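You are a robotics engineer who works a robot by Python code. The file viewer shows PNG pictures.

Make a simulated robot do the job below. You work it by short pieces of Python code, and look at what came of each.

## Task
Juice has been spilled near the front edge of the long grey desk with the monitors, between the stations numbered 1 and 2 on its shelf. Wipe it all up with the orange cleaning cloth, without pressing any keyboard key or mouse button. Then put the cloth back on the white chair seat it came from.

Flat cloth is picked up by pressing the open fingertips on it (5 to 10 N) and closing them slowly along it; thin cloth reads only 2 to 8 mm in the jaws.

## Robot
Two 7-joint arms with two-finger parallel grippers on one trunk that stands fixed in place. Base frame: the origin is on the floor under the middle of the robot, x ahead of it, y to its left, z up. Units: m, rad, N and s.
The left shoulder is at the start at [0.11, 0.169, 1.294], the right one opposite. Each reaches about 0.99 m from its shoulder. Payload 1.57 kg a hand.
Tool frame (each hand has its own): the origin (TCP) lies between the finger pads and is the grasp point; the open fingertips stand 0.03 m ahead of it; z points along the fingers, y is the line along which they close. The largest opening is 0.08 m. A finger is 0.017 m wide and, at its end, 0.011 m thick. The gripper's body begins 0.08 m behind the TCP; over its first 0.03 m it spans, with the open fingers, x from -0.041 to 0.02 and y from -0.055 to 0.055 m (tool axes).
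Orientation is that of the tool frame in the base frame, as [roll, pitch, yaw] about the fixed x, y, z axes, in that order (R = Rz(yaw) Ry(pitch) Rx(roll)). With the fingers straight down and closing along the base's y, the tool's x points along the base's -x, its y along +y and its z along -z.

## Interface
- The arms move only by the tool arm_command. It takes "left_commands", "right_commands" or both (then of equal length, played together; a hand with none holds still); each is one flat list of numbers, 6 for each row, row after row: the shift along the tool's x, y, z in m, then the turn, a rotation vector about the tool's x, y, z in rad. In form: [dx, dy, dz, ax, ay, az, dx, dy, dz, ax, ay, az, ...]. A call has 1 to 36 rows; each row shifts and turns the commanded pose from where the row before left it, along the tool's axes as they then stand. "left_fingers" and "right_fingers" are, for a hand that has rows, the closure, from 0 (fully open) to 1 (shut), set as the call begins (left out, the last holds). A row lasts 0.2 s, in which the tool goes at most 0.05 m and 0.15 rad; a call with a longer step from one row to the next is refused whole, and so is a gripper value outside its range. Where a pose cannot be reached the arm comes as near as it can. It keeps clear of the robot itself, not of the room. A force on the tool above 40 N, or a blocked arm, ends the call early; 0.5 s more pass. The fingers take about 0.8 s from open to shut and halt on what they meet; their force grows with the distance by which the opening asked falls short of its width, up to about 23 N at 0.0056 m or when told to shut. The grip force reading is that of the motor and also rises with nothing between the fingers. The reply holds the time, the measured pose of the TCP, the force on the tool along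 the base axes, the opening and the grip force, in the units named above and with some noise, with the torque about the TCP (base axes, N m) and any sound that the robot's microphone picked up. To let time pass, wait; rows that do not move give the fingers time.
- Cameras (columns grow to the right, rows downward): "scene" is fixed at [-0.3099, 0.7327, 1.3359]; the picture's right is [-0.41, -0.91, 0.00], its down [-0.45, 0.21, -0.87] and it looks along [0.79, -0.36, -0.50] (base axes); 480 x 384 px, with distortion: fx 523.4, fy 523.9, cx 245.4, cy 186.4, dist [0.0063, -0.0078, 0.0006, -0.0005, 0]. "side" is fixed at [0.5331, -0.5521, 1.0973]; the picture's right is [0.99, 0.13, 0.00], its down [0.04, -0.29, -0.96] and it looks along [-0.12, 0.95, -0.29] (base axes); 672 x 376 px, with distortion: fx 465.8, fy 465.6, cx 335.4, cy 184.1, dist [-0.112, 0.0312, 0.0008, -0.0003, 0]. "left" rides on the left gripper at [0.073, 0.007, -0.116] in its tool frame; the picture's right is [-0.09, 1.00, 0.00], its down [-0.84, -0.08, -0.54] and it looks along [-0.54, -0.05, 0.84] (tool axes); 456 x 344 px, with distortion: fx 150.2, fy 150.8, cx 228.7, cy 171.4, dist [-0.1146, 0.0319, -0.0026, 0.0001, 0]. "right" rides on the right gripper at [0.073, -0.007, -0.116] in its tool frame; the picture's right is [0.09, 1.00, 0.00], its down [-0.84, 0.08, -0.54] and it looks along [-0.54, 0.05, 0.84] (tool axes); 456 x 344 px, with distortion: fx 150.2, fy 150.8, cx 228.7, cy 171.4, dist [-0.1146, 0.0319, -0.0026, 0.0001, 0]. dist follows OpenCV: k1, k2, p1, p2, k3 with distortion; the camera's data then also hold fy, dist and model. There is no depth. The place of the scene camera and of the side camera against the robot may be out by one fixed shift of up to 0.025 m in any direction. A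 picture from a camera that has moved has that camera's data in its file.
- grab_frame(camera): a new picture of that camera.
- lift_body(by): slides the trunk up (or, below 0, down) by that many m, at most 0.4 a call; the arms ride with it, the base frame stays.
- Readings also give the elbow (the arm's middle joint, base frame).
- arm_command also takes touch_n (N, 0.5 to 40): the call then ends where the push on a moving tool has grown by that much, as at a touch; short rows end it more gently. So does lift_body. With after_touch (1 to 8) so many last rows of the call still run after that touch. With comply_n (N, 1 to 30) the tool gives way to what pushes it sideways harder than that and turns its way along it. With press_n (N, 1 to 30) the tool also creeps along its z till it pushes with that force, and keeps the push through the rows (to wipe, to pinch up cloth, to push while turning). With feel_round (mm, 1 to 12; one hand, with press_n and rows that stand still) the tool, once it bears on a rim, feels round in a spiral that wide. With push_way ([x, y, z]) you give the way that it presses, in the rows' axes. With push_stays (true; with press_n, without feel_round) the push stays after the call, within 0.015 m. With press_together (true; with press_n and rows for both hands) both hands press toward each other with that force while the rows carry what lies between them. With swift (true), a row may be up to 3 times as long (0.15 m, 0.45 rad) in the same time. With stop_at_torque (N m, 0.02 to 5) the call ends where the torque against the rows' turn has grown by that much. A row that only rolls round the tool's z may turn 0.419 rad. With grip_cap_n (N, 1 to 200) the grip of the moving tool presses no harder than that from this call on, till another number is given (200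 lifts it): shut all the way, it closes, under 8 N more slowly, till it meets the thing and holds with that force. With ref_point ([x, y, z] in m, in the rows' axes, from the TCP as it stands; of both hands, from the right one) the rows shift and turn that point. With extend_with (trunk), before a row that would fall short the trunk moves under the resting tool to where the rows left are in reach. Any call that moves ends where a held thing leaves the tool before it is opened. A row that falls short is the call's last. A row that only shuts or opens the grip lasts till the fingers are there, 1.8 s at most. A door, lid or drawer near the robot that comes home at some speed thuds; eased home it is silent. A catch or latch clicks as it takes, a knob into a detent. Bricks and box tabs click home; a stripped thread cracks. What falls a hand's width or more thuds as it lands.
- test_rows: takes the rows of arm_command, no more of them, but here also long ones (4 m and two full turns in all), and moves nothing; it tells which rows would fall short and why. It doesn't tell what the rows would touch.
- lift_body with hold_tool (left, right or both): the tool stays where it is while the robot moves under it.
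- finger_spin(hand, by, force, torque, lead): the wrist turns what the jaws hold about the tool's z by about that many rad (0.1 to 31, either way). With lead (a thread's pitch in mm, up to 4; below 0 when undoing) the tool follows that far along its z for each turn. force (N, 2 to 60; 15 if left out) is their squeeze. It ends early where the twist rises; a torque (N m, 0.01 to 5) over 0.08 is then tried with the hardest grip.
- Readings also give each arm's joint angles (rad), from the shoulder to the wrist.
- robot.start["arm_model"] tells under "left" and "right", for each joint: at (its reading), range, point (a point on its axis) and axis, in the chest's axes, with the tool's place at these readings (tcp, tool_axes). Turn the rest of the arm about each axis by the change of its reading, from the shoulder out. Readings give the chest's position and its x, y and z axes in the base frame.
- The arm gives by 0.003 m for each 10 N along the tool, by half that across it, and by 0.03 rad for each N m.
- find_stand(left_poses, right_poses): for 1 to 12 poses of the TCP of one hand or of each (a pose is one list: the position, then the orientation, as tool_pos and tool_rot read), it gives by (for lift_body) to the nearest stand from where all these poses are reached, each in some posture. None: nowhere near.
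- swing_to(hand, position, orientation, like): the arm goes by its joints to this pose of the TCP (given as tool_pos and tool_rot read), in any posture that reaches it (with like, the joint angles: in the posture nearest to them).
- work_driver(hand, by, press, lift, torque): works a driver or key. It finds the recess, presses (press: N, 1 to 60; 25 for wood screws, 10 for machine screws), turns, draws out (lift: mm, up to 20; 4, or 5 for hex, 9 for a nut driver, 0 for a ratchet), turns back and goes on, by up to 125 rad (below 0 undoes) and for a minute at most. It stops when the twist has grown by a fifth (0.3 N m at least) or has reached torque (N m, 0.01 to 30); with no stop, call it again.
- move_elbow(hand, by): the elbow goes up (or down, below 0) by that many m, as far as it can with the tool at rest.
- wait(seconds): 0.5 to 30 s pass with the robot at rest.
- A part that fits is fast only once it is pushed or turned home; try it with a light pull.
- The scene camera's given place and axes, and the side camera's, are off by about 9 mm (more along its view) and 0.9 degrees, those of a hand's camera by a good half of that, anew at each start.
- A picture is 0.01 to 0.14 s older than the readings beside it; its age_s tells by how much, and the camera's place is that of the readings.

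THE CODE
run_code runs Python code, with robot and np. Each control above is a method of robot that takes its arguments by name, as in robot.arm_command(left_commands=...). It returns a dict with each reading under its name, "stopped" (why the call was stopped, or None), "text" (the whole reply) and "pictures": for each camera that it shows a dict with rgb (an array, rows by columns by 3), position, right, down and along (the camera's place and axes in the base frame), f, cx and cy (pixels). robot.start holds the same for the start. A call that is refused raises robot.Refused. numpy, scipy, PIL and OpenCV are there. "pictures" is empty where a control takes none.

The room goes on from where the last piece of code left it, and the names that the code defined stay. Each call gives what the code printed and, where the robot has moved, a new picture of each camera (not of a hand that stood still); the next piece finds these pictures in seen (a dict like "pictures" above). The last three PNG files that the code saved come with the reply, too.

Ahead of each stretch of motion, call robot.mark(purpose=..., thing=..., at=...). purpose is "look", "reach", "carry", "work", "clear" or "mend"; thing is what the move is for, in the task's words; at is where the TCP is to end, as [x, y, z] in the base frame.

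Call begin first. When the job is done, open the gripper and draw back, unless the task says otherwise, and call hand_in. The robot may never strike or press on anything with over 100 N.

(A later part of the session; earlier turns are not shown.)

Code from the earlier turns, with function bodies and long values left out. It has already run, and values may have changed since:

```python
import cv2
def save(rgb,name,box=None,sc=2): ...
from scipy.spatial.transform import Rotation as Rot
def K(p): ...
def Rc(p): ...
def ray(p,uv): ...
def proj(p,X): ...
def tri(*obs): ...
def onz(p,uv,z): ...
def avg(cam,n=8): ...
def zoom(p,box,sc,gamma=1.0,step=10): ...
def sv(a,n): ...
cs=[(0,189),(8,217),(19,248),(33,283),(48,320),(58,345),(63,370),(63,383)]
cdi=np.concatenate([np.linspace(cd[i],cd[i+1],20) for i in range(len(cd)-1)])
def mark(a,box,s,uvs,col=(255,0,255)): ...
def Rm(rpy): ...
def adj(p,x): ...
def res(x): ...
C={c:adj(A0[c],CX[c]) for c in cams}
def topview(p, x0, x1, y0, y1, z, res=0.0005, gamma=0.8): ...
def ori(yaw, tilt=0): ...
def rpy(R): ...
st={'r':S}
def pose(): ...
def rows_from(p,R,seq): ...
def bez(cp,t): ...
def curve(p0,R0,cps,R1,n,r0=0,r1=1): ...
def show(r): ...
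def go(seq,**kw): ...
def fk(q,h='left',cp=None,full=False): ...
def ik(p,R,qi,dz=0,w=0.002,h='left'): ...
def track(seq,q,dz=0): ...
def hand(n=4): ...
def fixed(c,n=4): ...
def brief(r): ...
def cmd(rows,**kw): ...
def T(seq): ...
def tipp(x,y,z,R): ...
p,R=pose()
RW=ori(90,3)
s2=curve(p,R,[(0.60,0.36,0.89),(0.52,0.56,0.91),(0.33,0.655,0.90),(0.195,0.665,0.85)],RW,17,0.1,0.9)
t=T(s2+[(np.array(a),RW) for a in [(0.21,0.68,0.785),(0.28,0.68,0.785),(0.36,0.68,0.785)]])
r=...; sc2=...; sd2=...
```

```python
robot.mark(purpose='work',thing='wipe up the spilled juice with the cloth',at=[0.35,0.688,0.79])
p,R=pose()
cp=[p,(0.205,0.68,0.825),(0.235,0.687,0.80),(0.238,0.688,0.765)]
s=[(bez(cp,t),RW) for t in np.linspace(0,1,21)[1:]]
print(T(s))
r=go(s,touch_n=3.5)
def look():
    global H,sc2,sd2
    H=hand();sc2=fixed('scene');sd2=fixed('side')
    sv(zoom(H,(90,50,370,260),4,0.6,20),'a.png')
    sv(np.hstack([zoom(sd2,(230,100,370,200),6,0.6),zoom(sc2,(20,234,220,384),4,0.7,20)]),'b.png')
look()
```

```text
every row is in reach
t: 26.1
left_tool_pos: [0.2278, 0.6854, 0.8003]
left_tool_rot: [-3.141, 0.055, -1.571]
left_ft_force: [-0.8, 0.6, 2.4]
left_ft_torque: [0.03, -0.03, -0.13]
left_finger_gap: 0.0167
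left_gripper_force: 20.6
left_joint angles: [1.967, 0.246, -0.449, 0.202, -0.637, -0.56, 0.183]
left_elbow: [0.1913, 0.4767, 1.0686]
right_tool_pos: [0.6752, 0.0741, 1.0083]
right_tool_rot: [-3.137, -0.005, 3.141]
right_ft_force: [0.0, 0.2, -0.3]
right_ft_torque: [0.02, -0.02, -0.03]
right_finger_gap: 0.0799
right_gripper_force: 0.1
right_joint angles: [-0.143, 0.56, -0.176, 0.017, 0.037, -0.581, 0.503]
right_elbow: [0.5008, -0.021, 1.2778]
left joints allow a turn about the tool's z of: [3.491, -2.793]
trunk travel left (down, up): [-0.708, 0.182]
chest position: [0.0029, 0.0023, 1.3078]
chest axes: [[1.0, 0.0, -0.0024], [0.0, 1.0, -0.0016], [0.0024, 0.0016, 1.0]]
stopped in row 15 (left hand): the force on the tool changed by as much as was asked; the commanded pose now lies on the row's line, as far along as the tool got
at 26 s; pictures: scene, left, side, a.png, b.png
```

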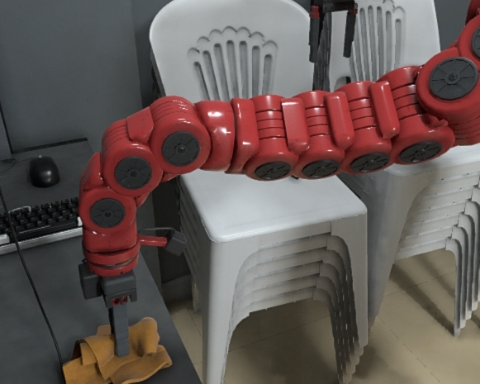

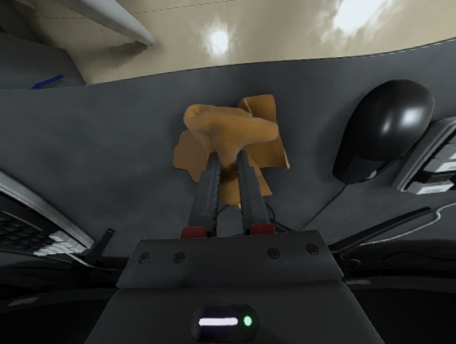

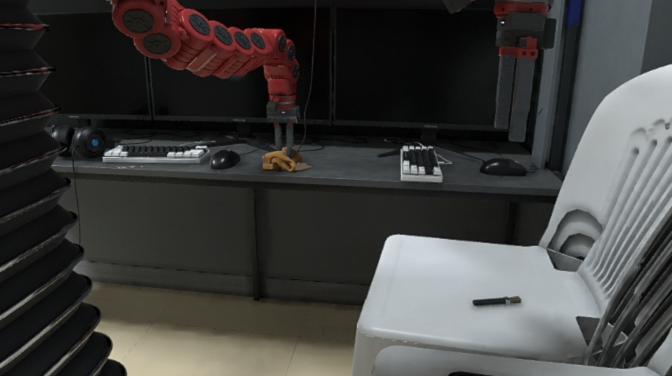

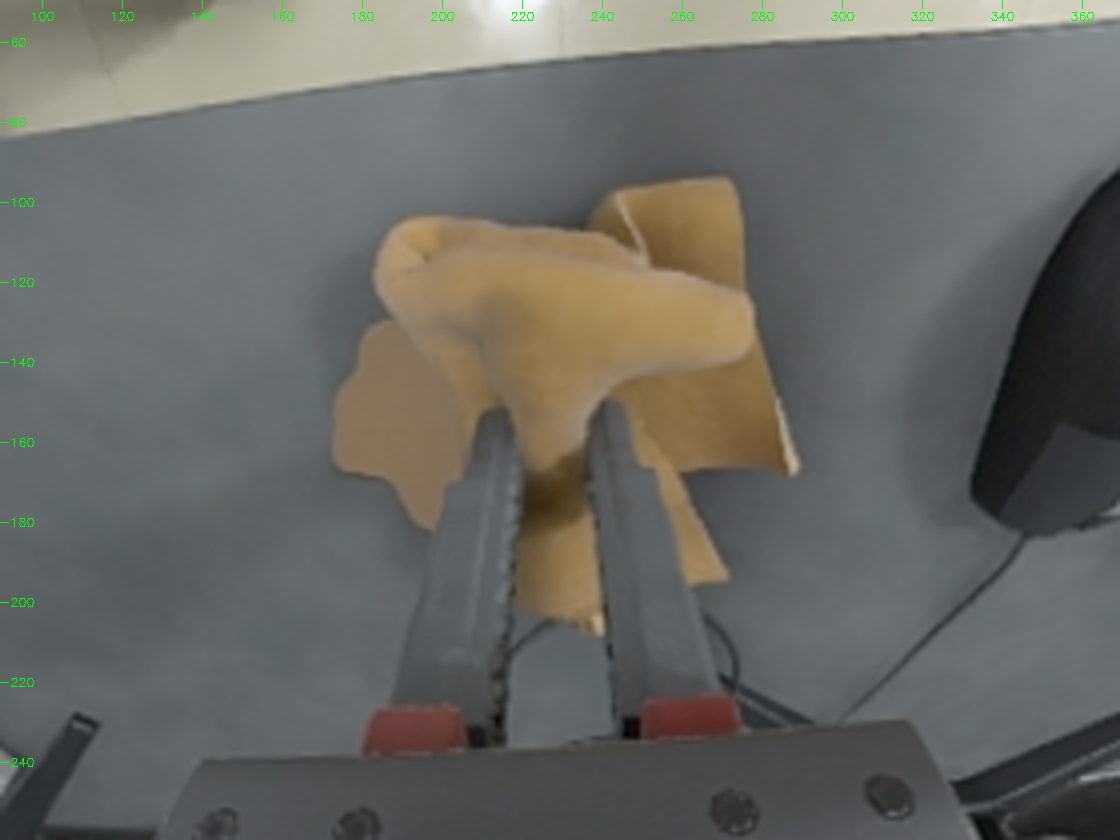

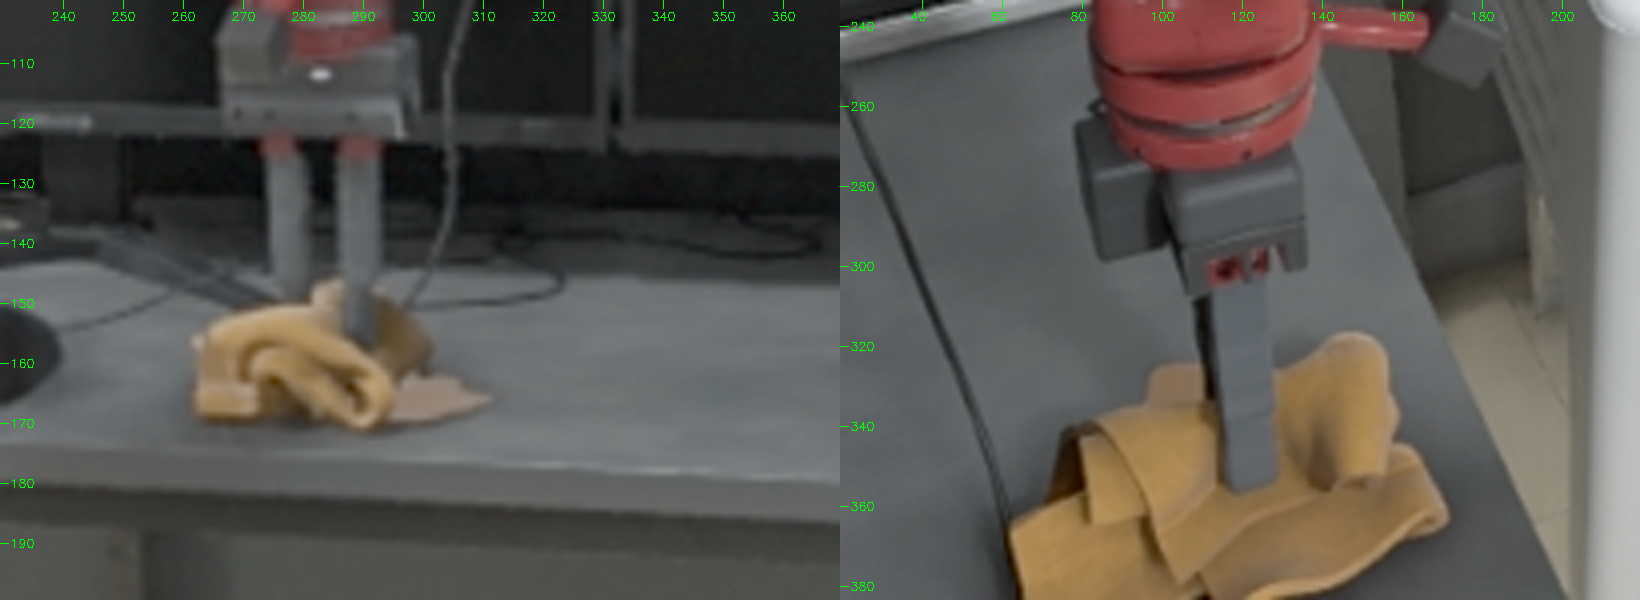

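```python
p,R=pose()
tgt=np.array([0.372,0.690,p[2]])
s=[(p+(tgt-p)*a,RW) for a in np.r_[np.linspace(0,0.65,21)[1:],np.linspace(0.65,1,9)[1:]]]
t=T(s+[(tgt-[0,0,0.008],RW)]);print(t)
if t.startswith('every'):
    r=go(s,press_n=5)
    look()
    sv(np.hstack([topview(sc2,0.15,0.48,0.56,0.82,0.753,res=0.0004),topview(H,0.15,0.48,0.56,0.82,0.753,res=0.0004)]),'c.png')
```

```text
every row is in reach
t: 32.2
left_tool_pos: [0.3706, 0.6887, 0.8004]
left_tool_rot: [3.14, 0.053, -1.569]
left_ft_force: [-2.8, -0.1, 4.4]
left_ft_torque: [-0.04, 0.15, -0.11]
left_finger_gap: 0.0167
left_gripper_force: 21.5
left_joint angles: [1.473, 0.41, -0.244, 0.031, -0.192, -0.449, 0.6]
left_elbow: [0.2654, 0.5234, 1.1184]
right_tool_pos: [0.6752, 0.0741, 1.0084]
right_tool_rot: [-3.137, -0.003, 3.141]
right_ft_force: [-1.1, -0.4, 0.1]
right_ft_torque: [0.0, -0.01, 0.03]
right_finger_gap: 0.0799
right_gripper_force: 0.1
right_joint angles: [-0.141, 0.56, -0.178, 0.017, 0.037, -0.581, 0.504]
right_elbow: [0.5008, -0.021, 1.2778]
left joints allow a turn about the tool's z of: [3.491, -2.618]
trunk travel left (down, up): [-0.708, 0.182]
chest position: [0.0029, 0.0022, 1.3078]
chest axes: [[1.0, 0.0001, -0.0024], [-0.0001, 1.0, -0.0015], [0.0024, 0.0015, 1.0]]
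at 32 s; pictures: scene, left, side, a.png, b.png, c.png
```

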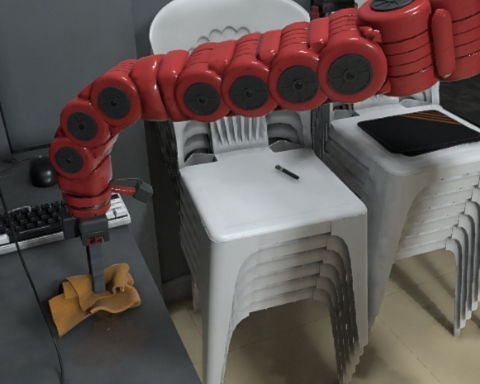

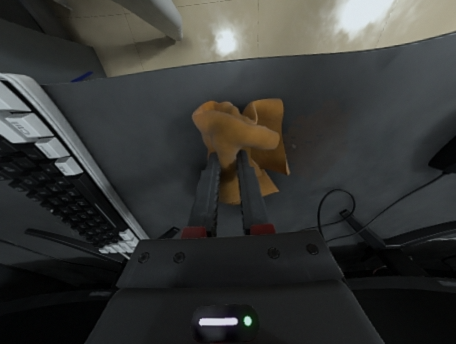

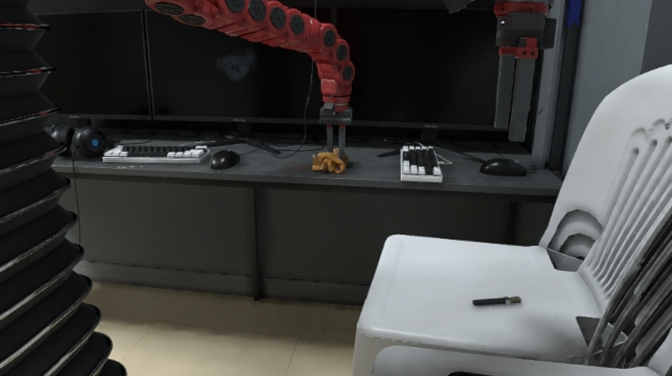

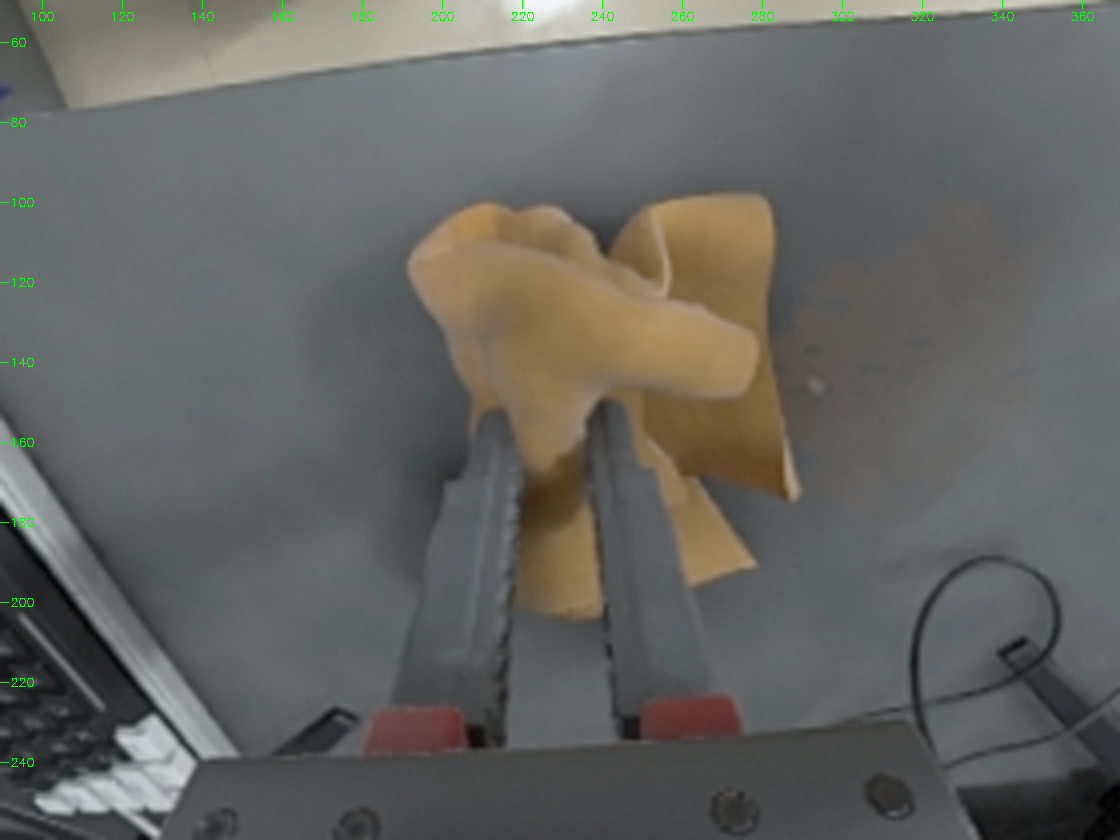

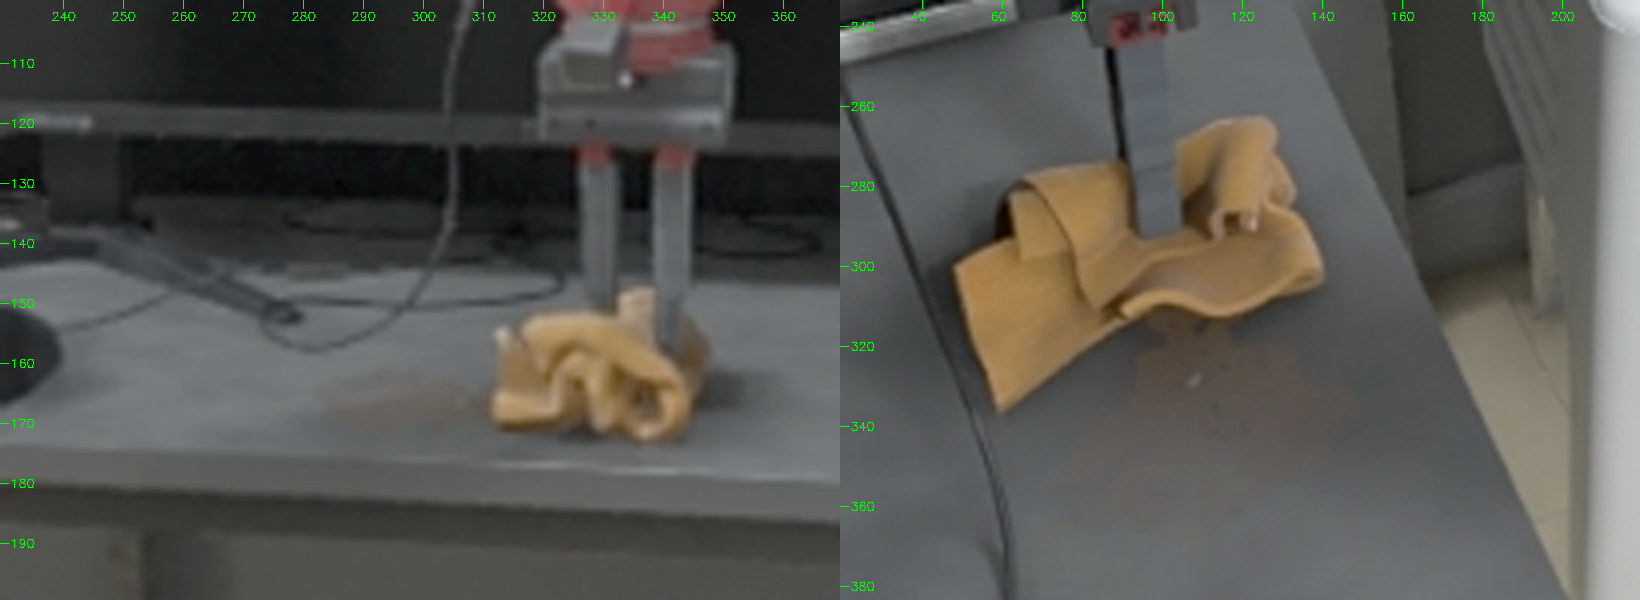

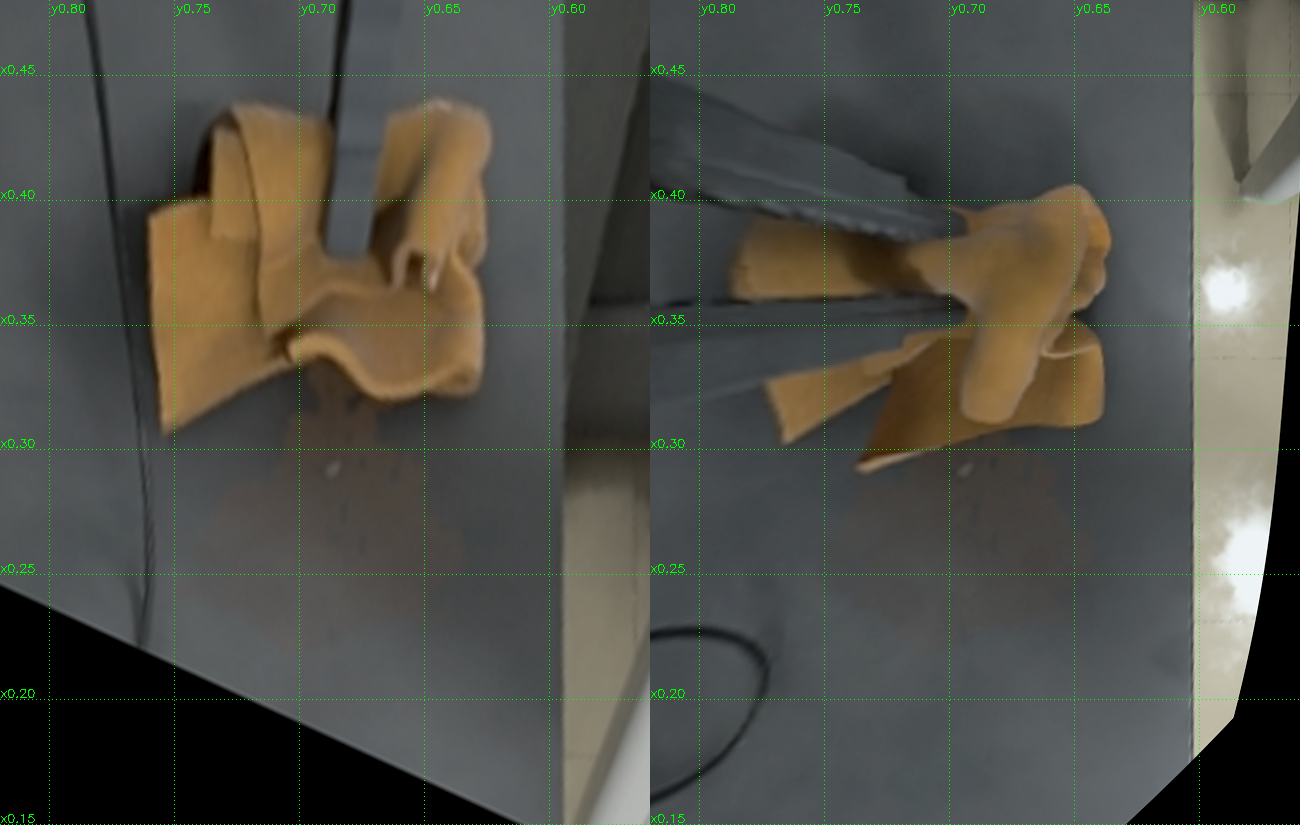

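```python
from scipy.interpolate import splprep,splev
def wipe_path(way,step,R1,z=None):
    p,R=pose();W=np.array([p[:2]]+[np.array(w,float) for w in way])
    for _ in range(3):  # round the corners
        N=[W[0]]
        for a,b in zip(W[:-1],W[1:]):
            d=np.linalg.norm(b-a);f=min(0.25,0.012/max(d,1e-6));N+=[a+(b-a)*f,b-(b-a)*f]
        W=np.array(N+[W[-1]])
    s=np.r_[0,np.cumsum(np.linalg.norm(np.diff(W,axis=0),axis=1))];n=min(36,int(np.ceil(s[-1]/step)))
    rv=Rot.from_matrix(R.T@R1).as_rotvec()
    return [(np.array([np.interp(a,s,W[:,0]),np.interp(a,s,W[:,1]),p[2]]),R@Rot.from_rotvec(rv*min(1,(i+1)/6)).as_matrix()) for i,a in enumerate(np.linspace(0,s[-1],n+1)[1:])]
def film(p,box=(0.15,0.48,0.56,0.82)):
    q=dict(p);a=cv2.GaussianBlur(p['rgb'].astype(np.float32),(0,0),0.7)
    v=(a[...,0]-a[...,2])/(a.mean(-1)+1)
    q['rgb']=cv2.applyColorMap(np.clip((v+0.15)/0.4*255,0,255).astype(np.uint8),cv2.COLORMAP_INFERNO)[...,::-1].copy()
    return topview(q,*box,0.753,res=0.0005,gamma=1)
def maps():
    a=fixed('scene',10);h=hand(10);b=(0.15,0.48,0.56,0.82)
    sv(np.vstack([np.hstack([topview(x,*b,0.753) for x in (a,h)]),np.hstack([film(x) for x in (a,h)])]),'c.png')
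s=wipe_path([(0.345,0.672),(0.205,0.672),(0.205,0.704),(0.31,0.706),(0.375,0.69)],0.0105,RW)
t=T(s);print(t)
if t.startswith('every'):
    robot.mark(purpose='work',thing='wipe up the spilled juice with the cloth',at=[0.375,0.69,0.80])
    r=go(s,press_n=7);look();maps()
```

```text
every row is in reach
t: 39.9
left_tool_pos: [0.3754, 0.6927, 0.7928]
left_tool_rot: [-3.14, 0.058, -1.569]
left_ft_force: [-3.0, 0.8, 6.1]
left_ft_torque: [0.05, 0.06, -0.08]
left_finger_gap: 0.0166
left_gripper_force: 20.5
left_joint angles: [1.363, 0.419, -0.176, 0.017, -0.14, -0.433, 0.579]
left_elbow: [0.2756, 0.5258, 1.1208]
right_tool_pos: [0.6749, 0.0739, 1.0087]
right_tool_rot: [-3.137, -0.003, 3.141]
right_ft_force: [0.3, -0.5, 0.3]
right_ft_torque: [0.04, 0.02, 0.04]
right_finger_gap: 0.0799
right_gripper_force: 0.2
right_joint angles: [-0.141, 0.56, -0.178, 0.017, 0.037, -0.581, 0.504]
right_elbow: [0.5008, -0.021, 1.2778]
left joints allow a turn about the tool's z of: [3.491, -2.618]
trunk travel left (down, up): [-0.708, 0.182]
chest position: [0.0025, 0.002, 1.3078]
chest axes: [[1.0, 0.0001, -0.002], [-0.0001, 1.0, -0.0013], [0.002, 0.0013, 1.0]]
at 40 s; pictures: scene, left, side, a.png, b.png, c.png
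```

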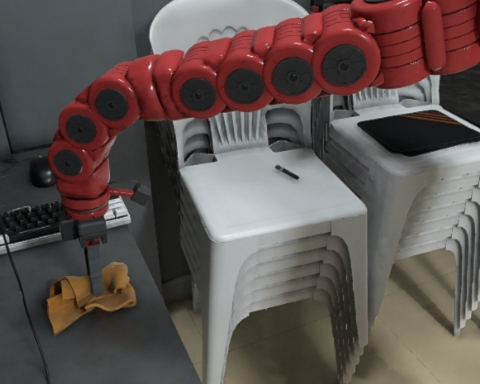

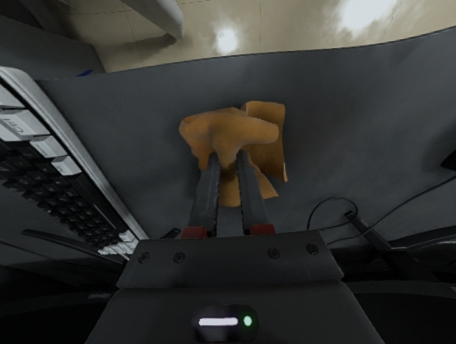

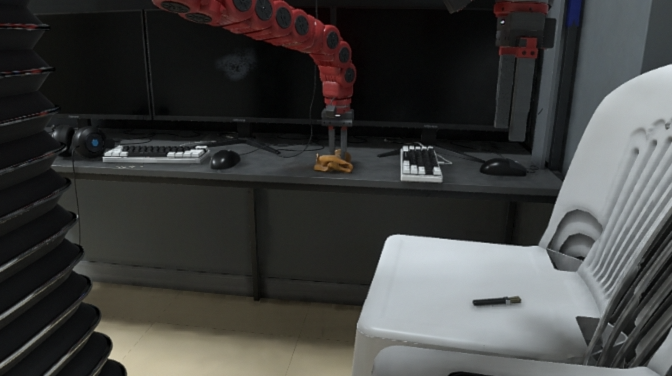

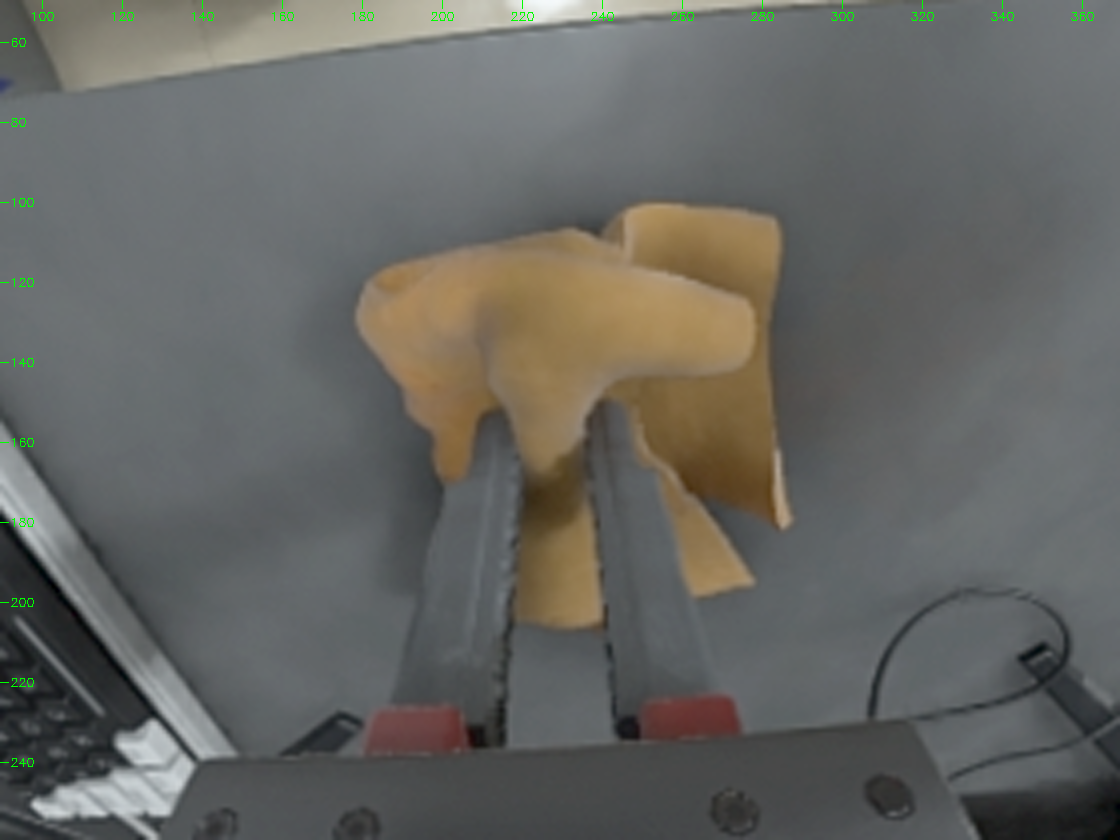

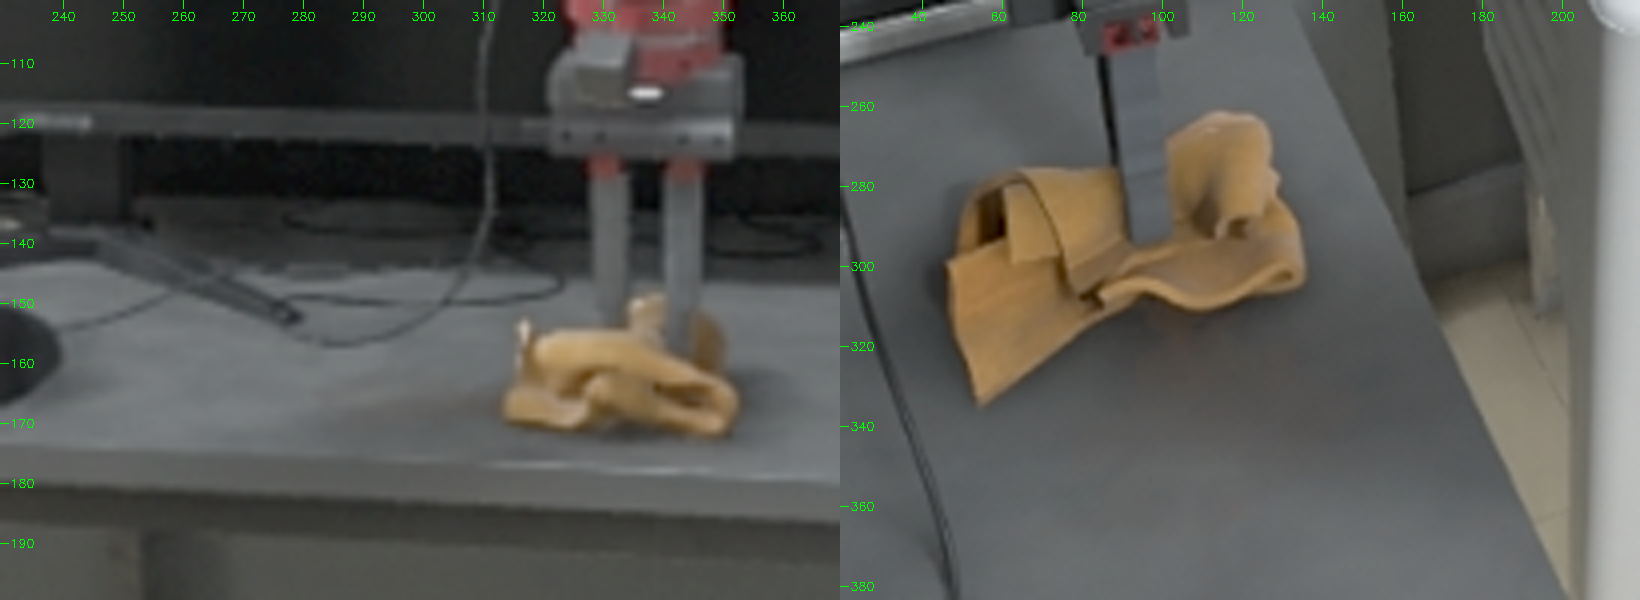

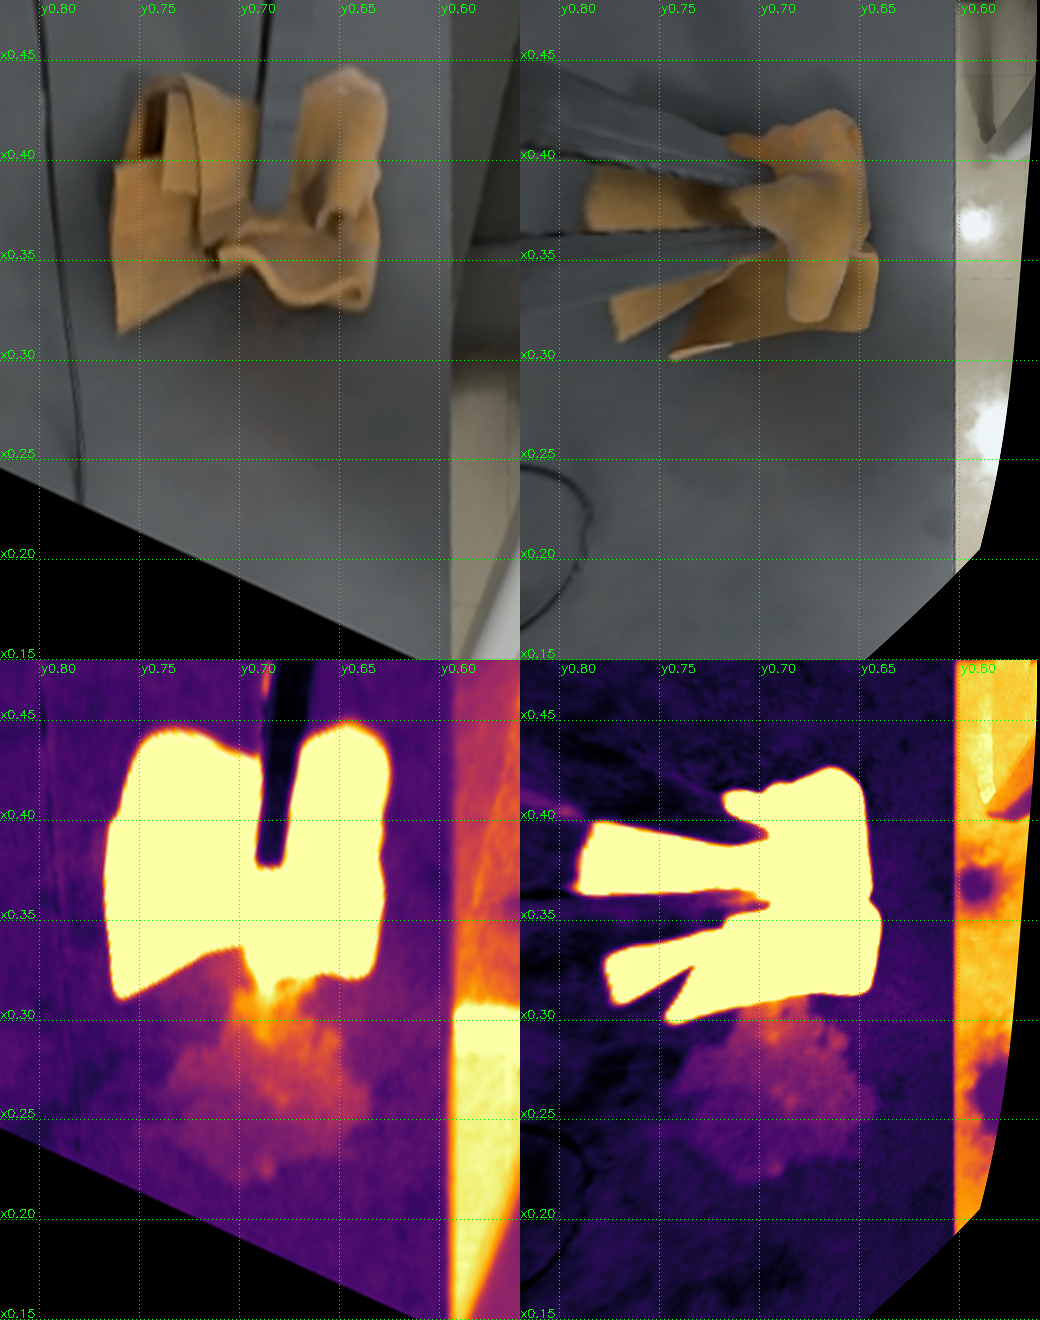

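```python
def tint(p):
    a=cv2.GaussianBlur(p['rgb'].astype(np.float32),(0,0),1.5);v=(a[...,0]-a[...,2])/(a.mean(-1)+1)
    ys=np.arange(0.75,0.61,-0.015)
    print('     ',' '.join('%5.3f'%y for y in ys))
    for x in np.arange(0.40,0.19,-0.02):
        uv=proj(p,np.array([[x,y,0.753] for y in ys]))
        print('%.2f '%x,' '.join('%5d'%(1000*v[min(int(round(b)),v.shape[0]-1),min(int(round(a_)),v.shape[1]-1)]) for a_,b in uv))
tint(fixed('scene',10))
s=wipe_path([(0.35,0.674),(0.208,0.674),(0.208,0.697),(0.31,0.697),(0.392,0.685)],0.0105,RW)
t=T(s);print(t)
if t.startswith('every'):
    robot.mark(purpose='work',thing='wipe up the spilled juice with the cloth',at=[0.392,0.685,0.793])
    r=go(s,press_n=8);look();maps();tint(fixed('scene',10))
```

```text
0.750 0.735 0.720 0.705 0.690 0.675 0.660 0.645 0.630 0.615
0.40   1022   918   936   867   138   169   828   836   317   -57
0.38   1033  1044   961   771    92   615   856   812   196   -60
0.36    952   919   896   888   779   822   804   723   447   -53
0.34    833   816   740   501   800   703   811   822   163   -43
0.32    617    97     1    48   285   271   122   250   -16   -36
0.30    -53   -38   -19    77   168   123    47     0   -25   -23
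0.28    -70   -51     9    28    50    68    82   -13   -29   -41
0.26    -66   -42   -12   -10    15    43    46    36   -43   -36
0.24    -46   -47   -22   -18   -17   -10     0   -34   -56   -47
0.22    -59   -55   -58   -37   -35   -57   -56   -56   -59   -52
0.20    -68   -54   -64   -59   -60   -58   -65   -60   -68   -70
every row is in reach
t: 47.7
left_tool_pos: [0.3911, 0.6843, 0.7931]
left_tool_rot: [3.141, 0.055, -1.571]
left_ft_force: [-3.3, 0.6, 7.4]
left_ft_torque: [0.01, 0.1, -0.06]
left_finger_gap: 0.0166
left_gripper_force: 20.7
left_joint angles: [1.295, 0.422, -0.154, 0.012, -0.124, -0.428, 0.6]
left_elbow: [0.2899, 0.5183, 1.1237]
right_tool_pos: [0.6763, 0.073, 1.0077]
right_tool_rot: [-3.139, -0.003, 3.141]
right_ft_force: [-0.2, -0.1, -0.2]
right_ft_torque: [0.0, 0.0, 0.01]
right_finger_gap: 0.0799
right_gripper_force: 0.1
right_joint angles: [-0.143, 0.56, -0.178, 0.017, 0.037, -0.581, 0.503]
right_elbow: [0.5023, -0.0198, 1.2782]
left joints allow a turn about the tool's z of: [3.491, -2.443]
trunk travel left (down, up): [-0.708, 0.182]
chest position: [0.0022, 0.0014, 1.3087]
chest axes: [[1.0, 0.0003, -0.0019], [-0.0003, 1.0, -0.001], [0.0019, 0.001, 1.0]]
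      0.750 0.735 0.720 0.705 0.690 0.675 0.660 0.645 0.630 0.615
0.40   1015  1059   964   893   726   -80   933   842   664   -54
0.38   1017  1038   979   827   790   789   835   948   879   -45
0.36    866   836   839   820   699   699   760   759   635   -46
0.34    810   668   167    21   163   238   550   589   361   -34
0.32    -30   -30   -21     4    76    58    26     7   -14   -17
0.30    -59   -56   -45   -13    23    22     4    -4   -16   -24
0.28    -66   -71   -51   -40   -31   -16    -2   -23   -26   -36
0.26    -66   -69   -45   -45   -39   -31   -30   -25   -51   -42
0.24    -58   -61   -42   -49   -46   -46   -41   -45   -59   -57
0.22    -61   -55   -62   -51   -50   -57   -54   -61   -64   -54
0.20    -68   -57   -66   -62   -57   -59   -63   -61   -67   -75
at 48 s; pictures: scene, left, side, a.png, b.png, c.png
```

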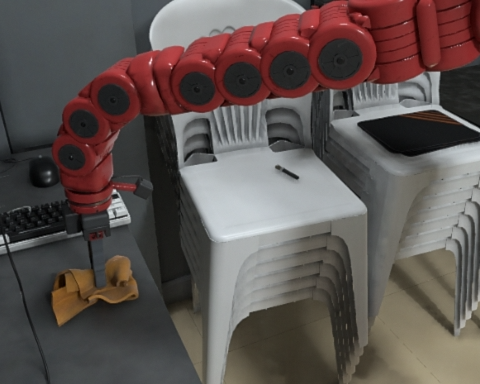

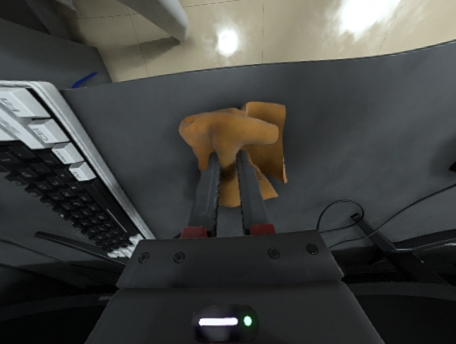

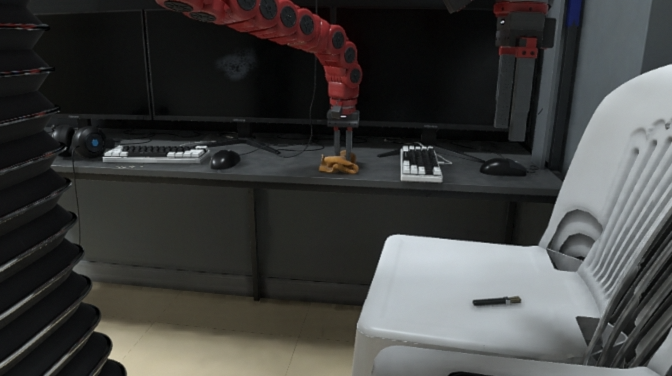

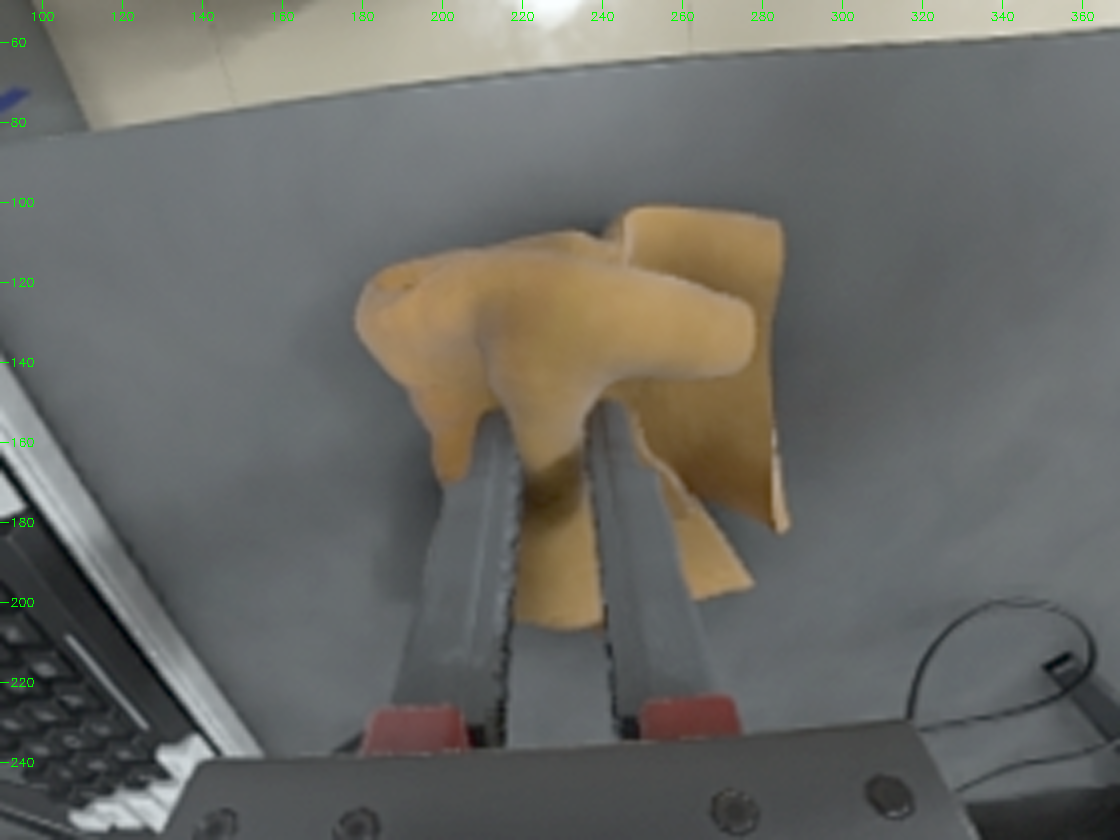

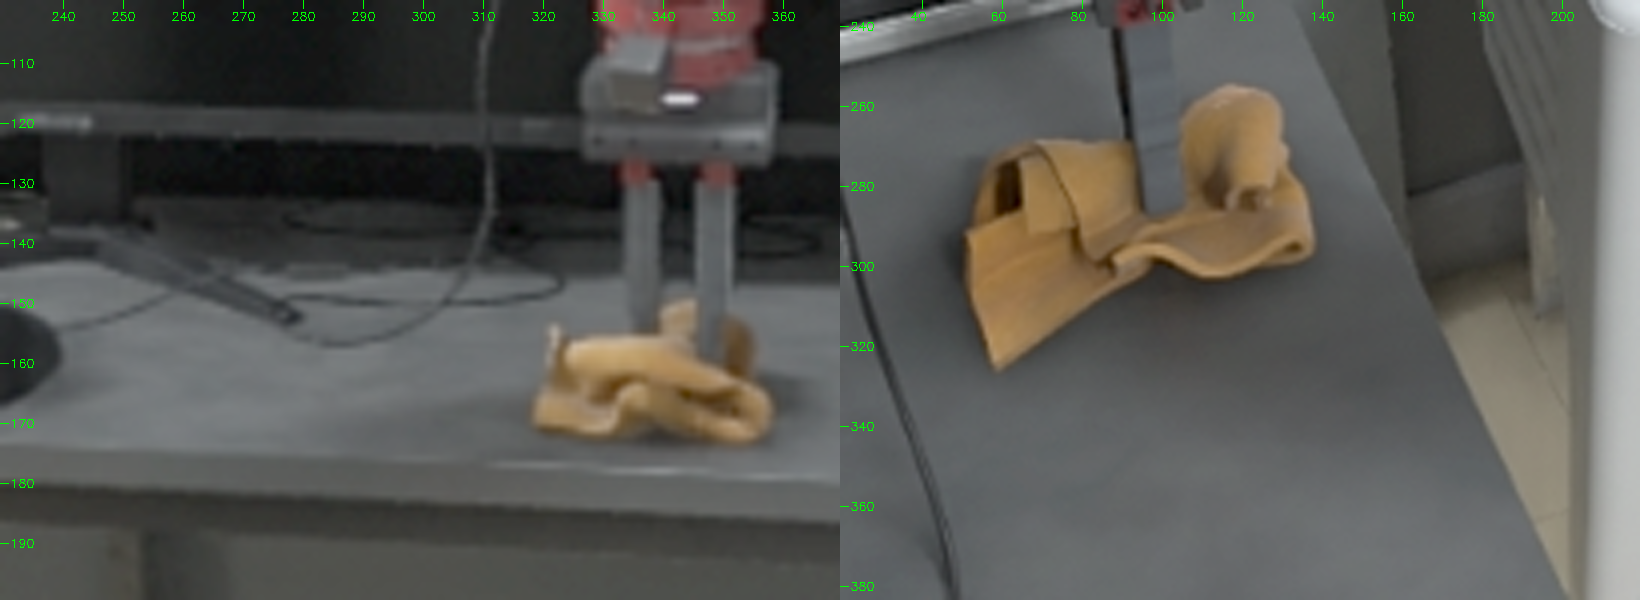

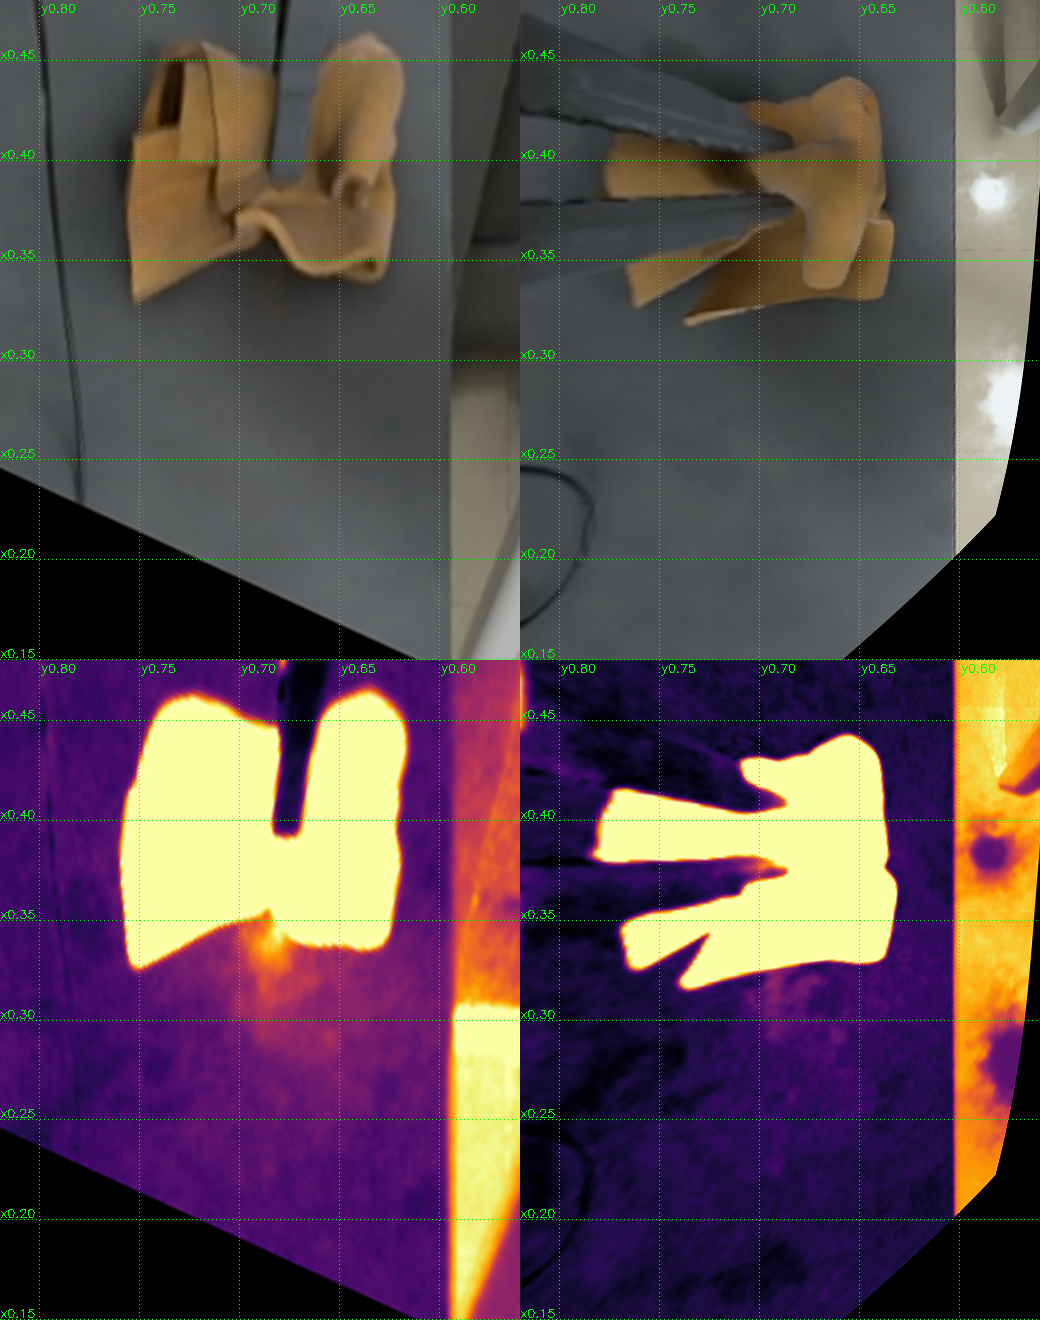

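```python
s=wipe_path([(0.33,0.684),(0.215,0.678)],0.0095,RW)
t=T(s);print(t)
if t.startswith('every'):
    robot.mark(purpose='work',thing='wipe up the spilled juice with the cloth',at=[0.215,0.678,0.793])
    r=go(s,press_n=8);look();maps();tint(hand(10))
```

```text
every row is in reach
t: 52.0
left_tool_pos: [0.2177, 0.6751, 0.7931]
left_tool_rot: [-3.128, 0.05, -1.575]
left_ft_force: [2.9, 0.5, 8.7]
left_ft_torque: [0.03, -0.18, -0.1]
left_finger_gap: 0.0166
left_gripper_force: 20.7
left_joint angles: [2.147, 0.506, -0.532, -0.14, -0.07, -0.311, 0.52]
left_elbow: [0.1403, 0.5347, 1.1669]
right_tool_pos: [0.6748, 0.0733, 1.0081]
right_tool_rot: [-3.137, -0.005, 3.141]
right_ft_force: [0.1, 0.3, -0.1]
right_ft_torque: [-0.01, 0.01, -0.04]
right_finger_gap: 0.0799
right_gripper_force: 0.1
right_joint angles: [-0.148, 0.56, -0.175, 0.017, 0.037, -0.581, 0.501]
right_elbow: [0.5023, -0.0198, 1.2782]
left joints allow a turn about the tool's z of: [3.491, -2.793]
trunk travel left (down, up): [-0.708, 0.182]
chest position: [0.0027, 0.0015, 1.3087]
chest axes: [[1.0, 0.0, -0.0023], [0.0, 1.0, -0.0011], [0.0023, 0.0011, 1.0]]
      0.750 0.735 0.720 0.705 0.690 0.675 0.660 0.645 0.630 0.615
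0.40   -128  -141  -121  -120  -136  -113  -135  -125  -109  -100
0.38   -117  -115  -114  -108  -112  -118  -102  -107  -100  -111
0.36   -107  -102   -95  -101  -107  -101   -93  -105  -105  -128
0.34   -105  -101   -96   -92  -103  -105  -109   -91   -98  -108
0.32   -107   -99   -94   -96  -101  -116   -96   -98  -102  -108
0.30   -115  -107  -111   -90   -96  -111  -104   -98   -97   -92
0.28   -115  -109  -101   -87   -91   -95   -97  -107  -104  -100
0.26    -93  -102   -78   259    65   306   681   793  -114   -99
0.24    373    43   -90   -89    -9   895   654   885   -22   -98
0.22    879   968  1037  1056   784   816   928   944   346   -91
0.20    -55   -55   -43   -32    81   804   806   895   661  -101
at 52 s; pictures: scene, left, side, a.png, b.png, c.png
```

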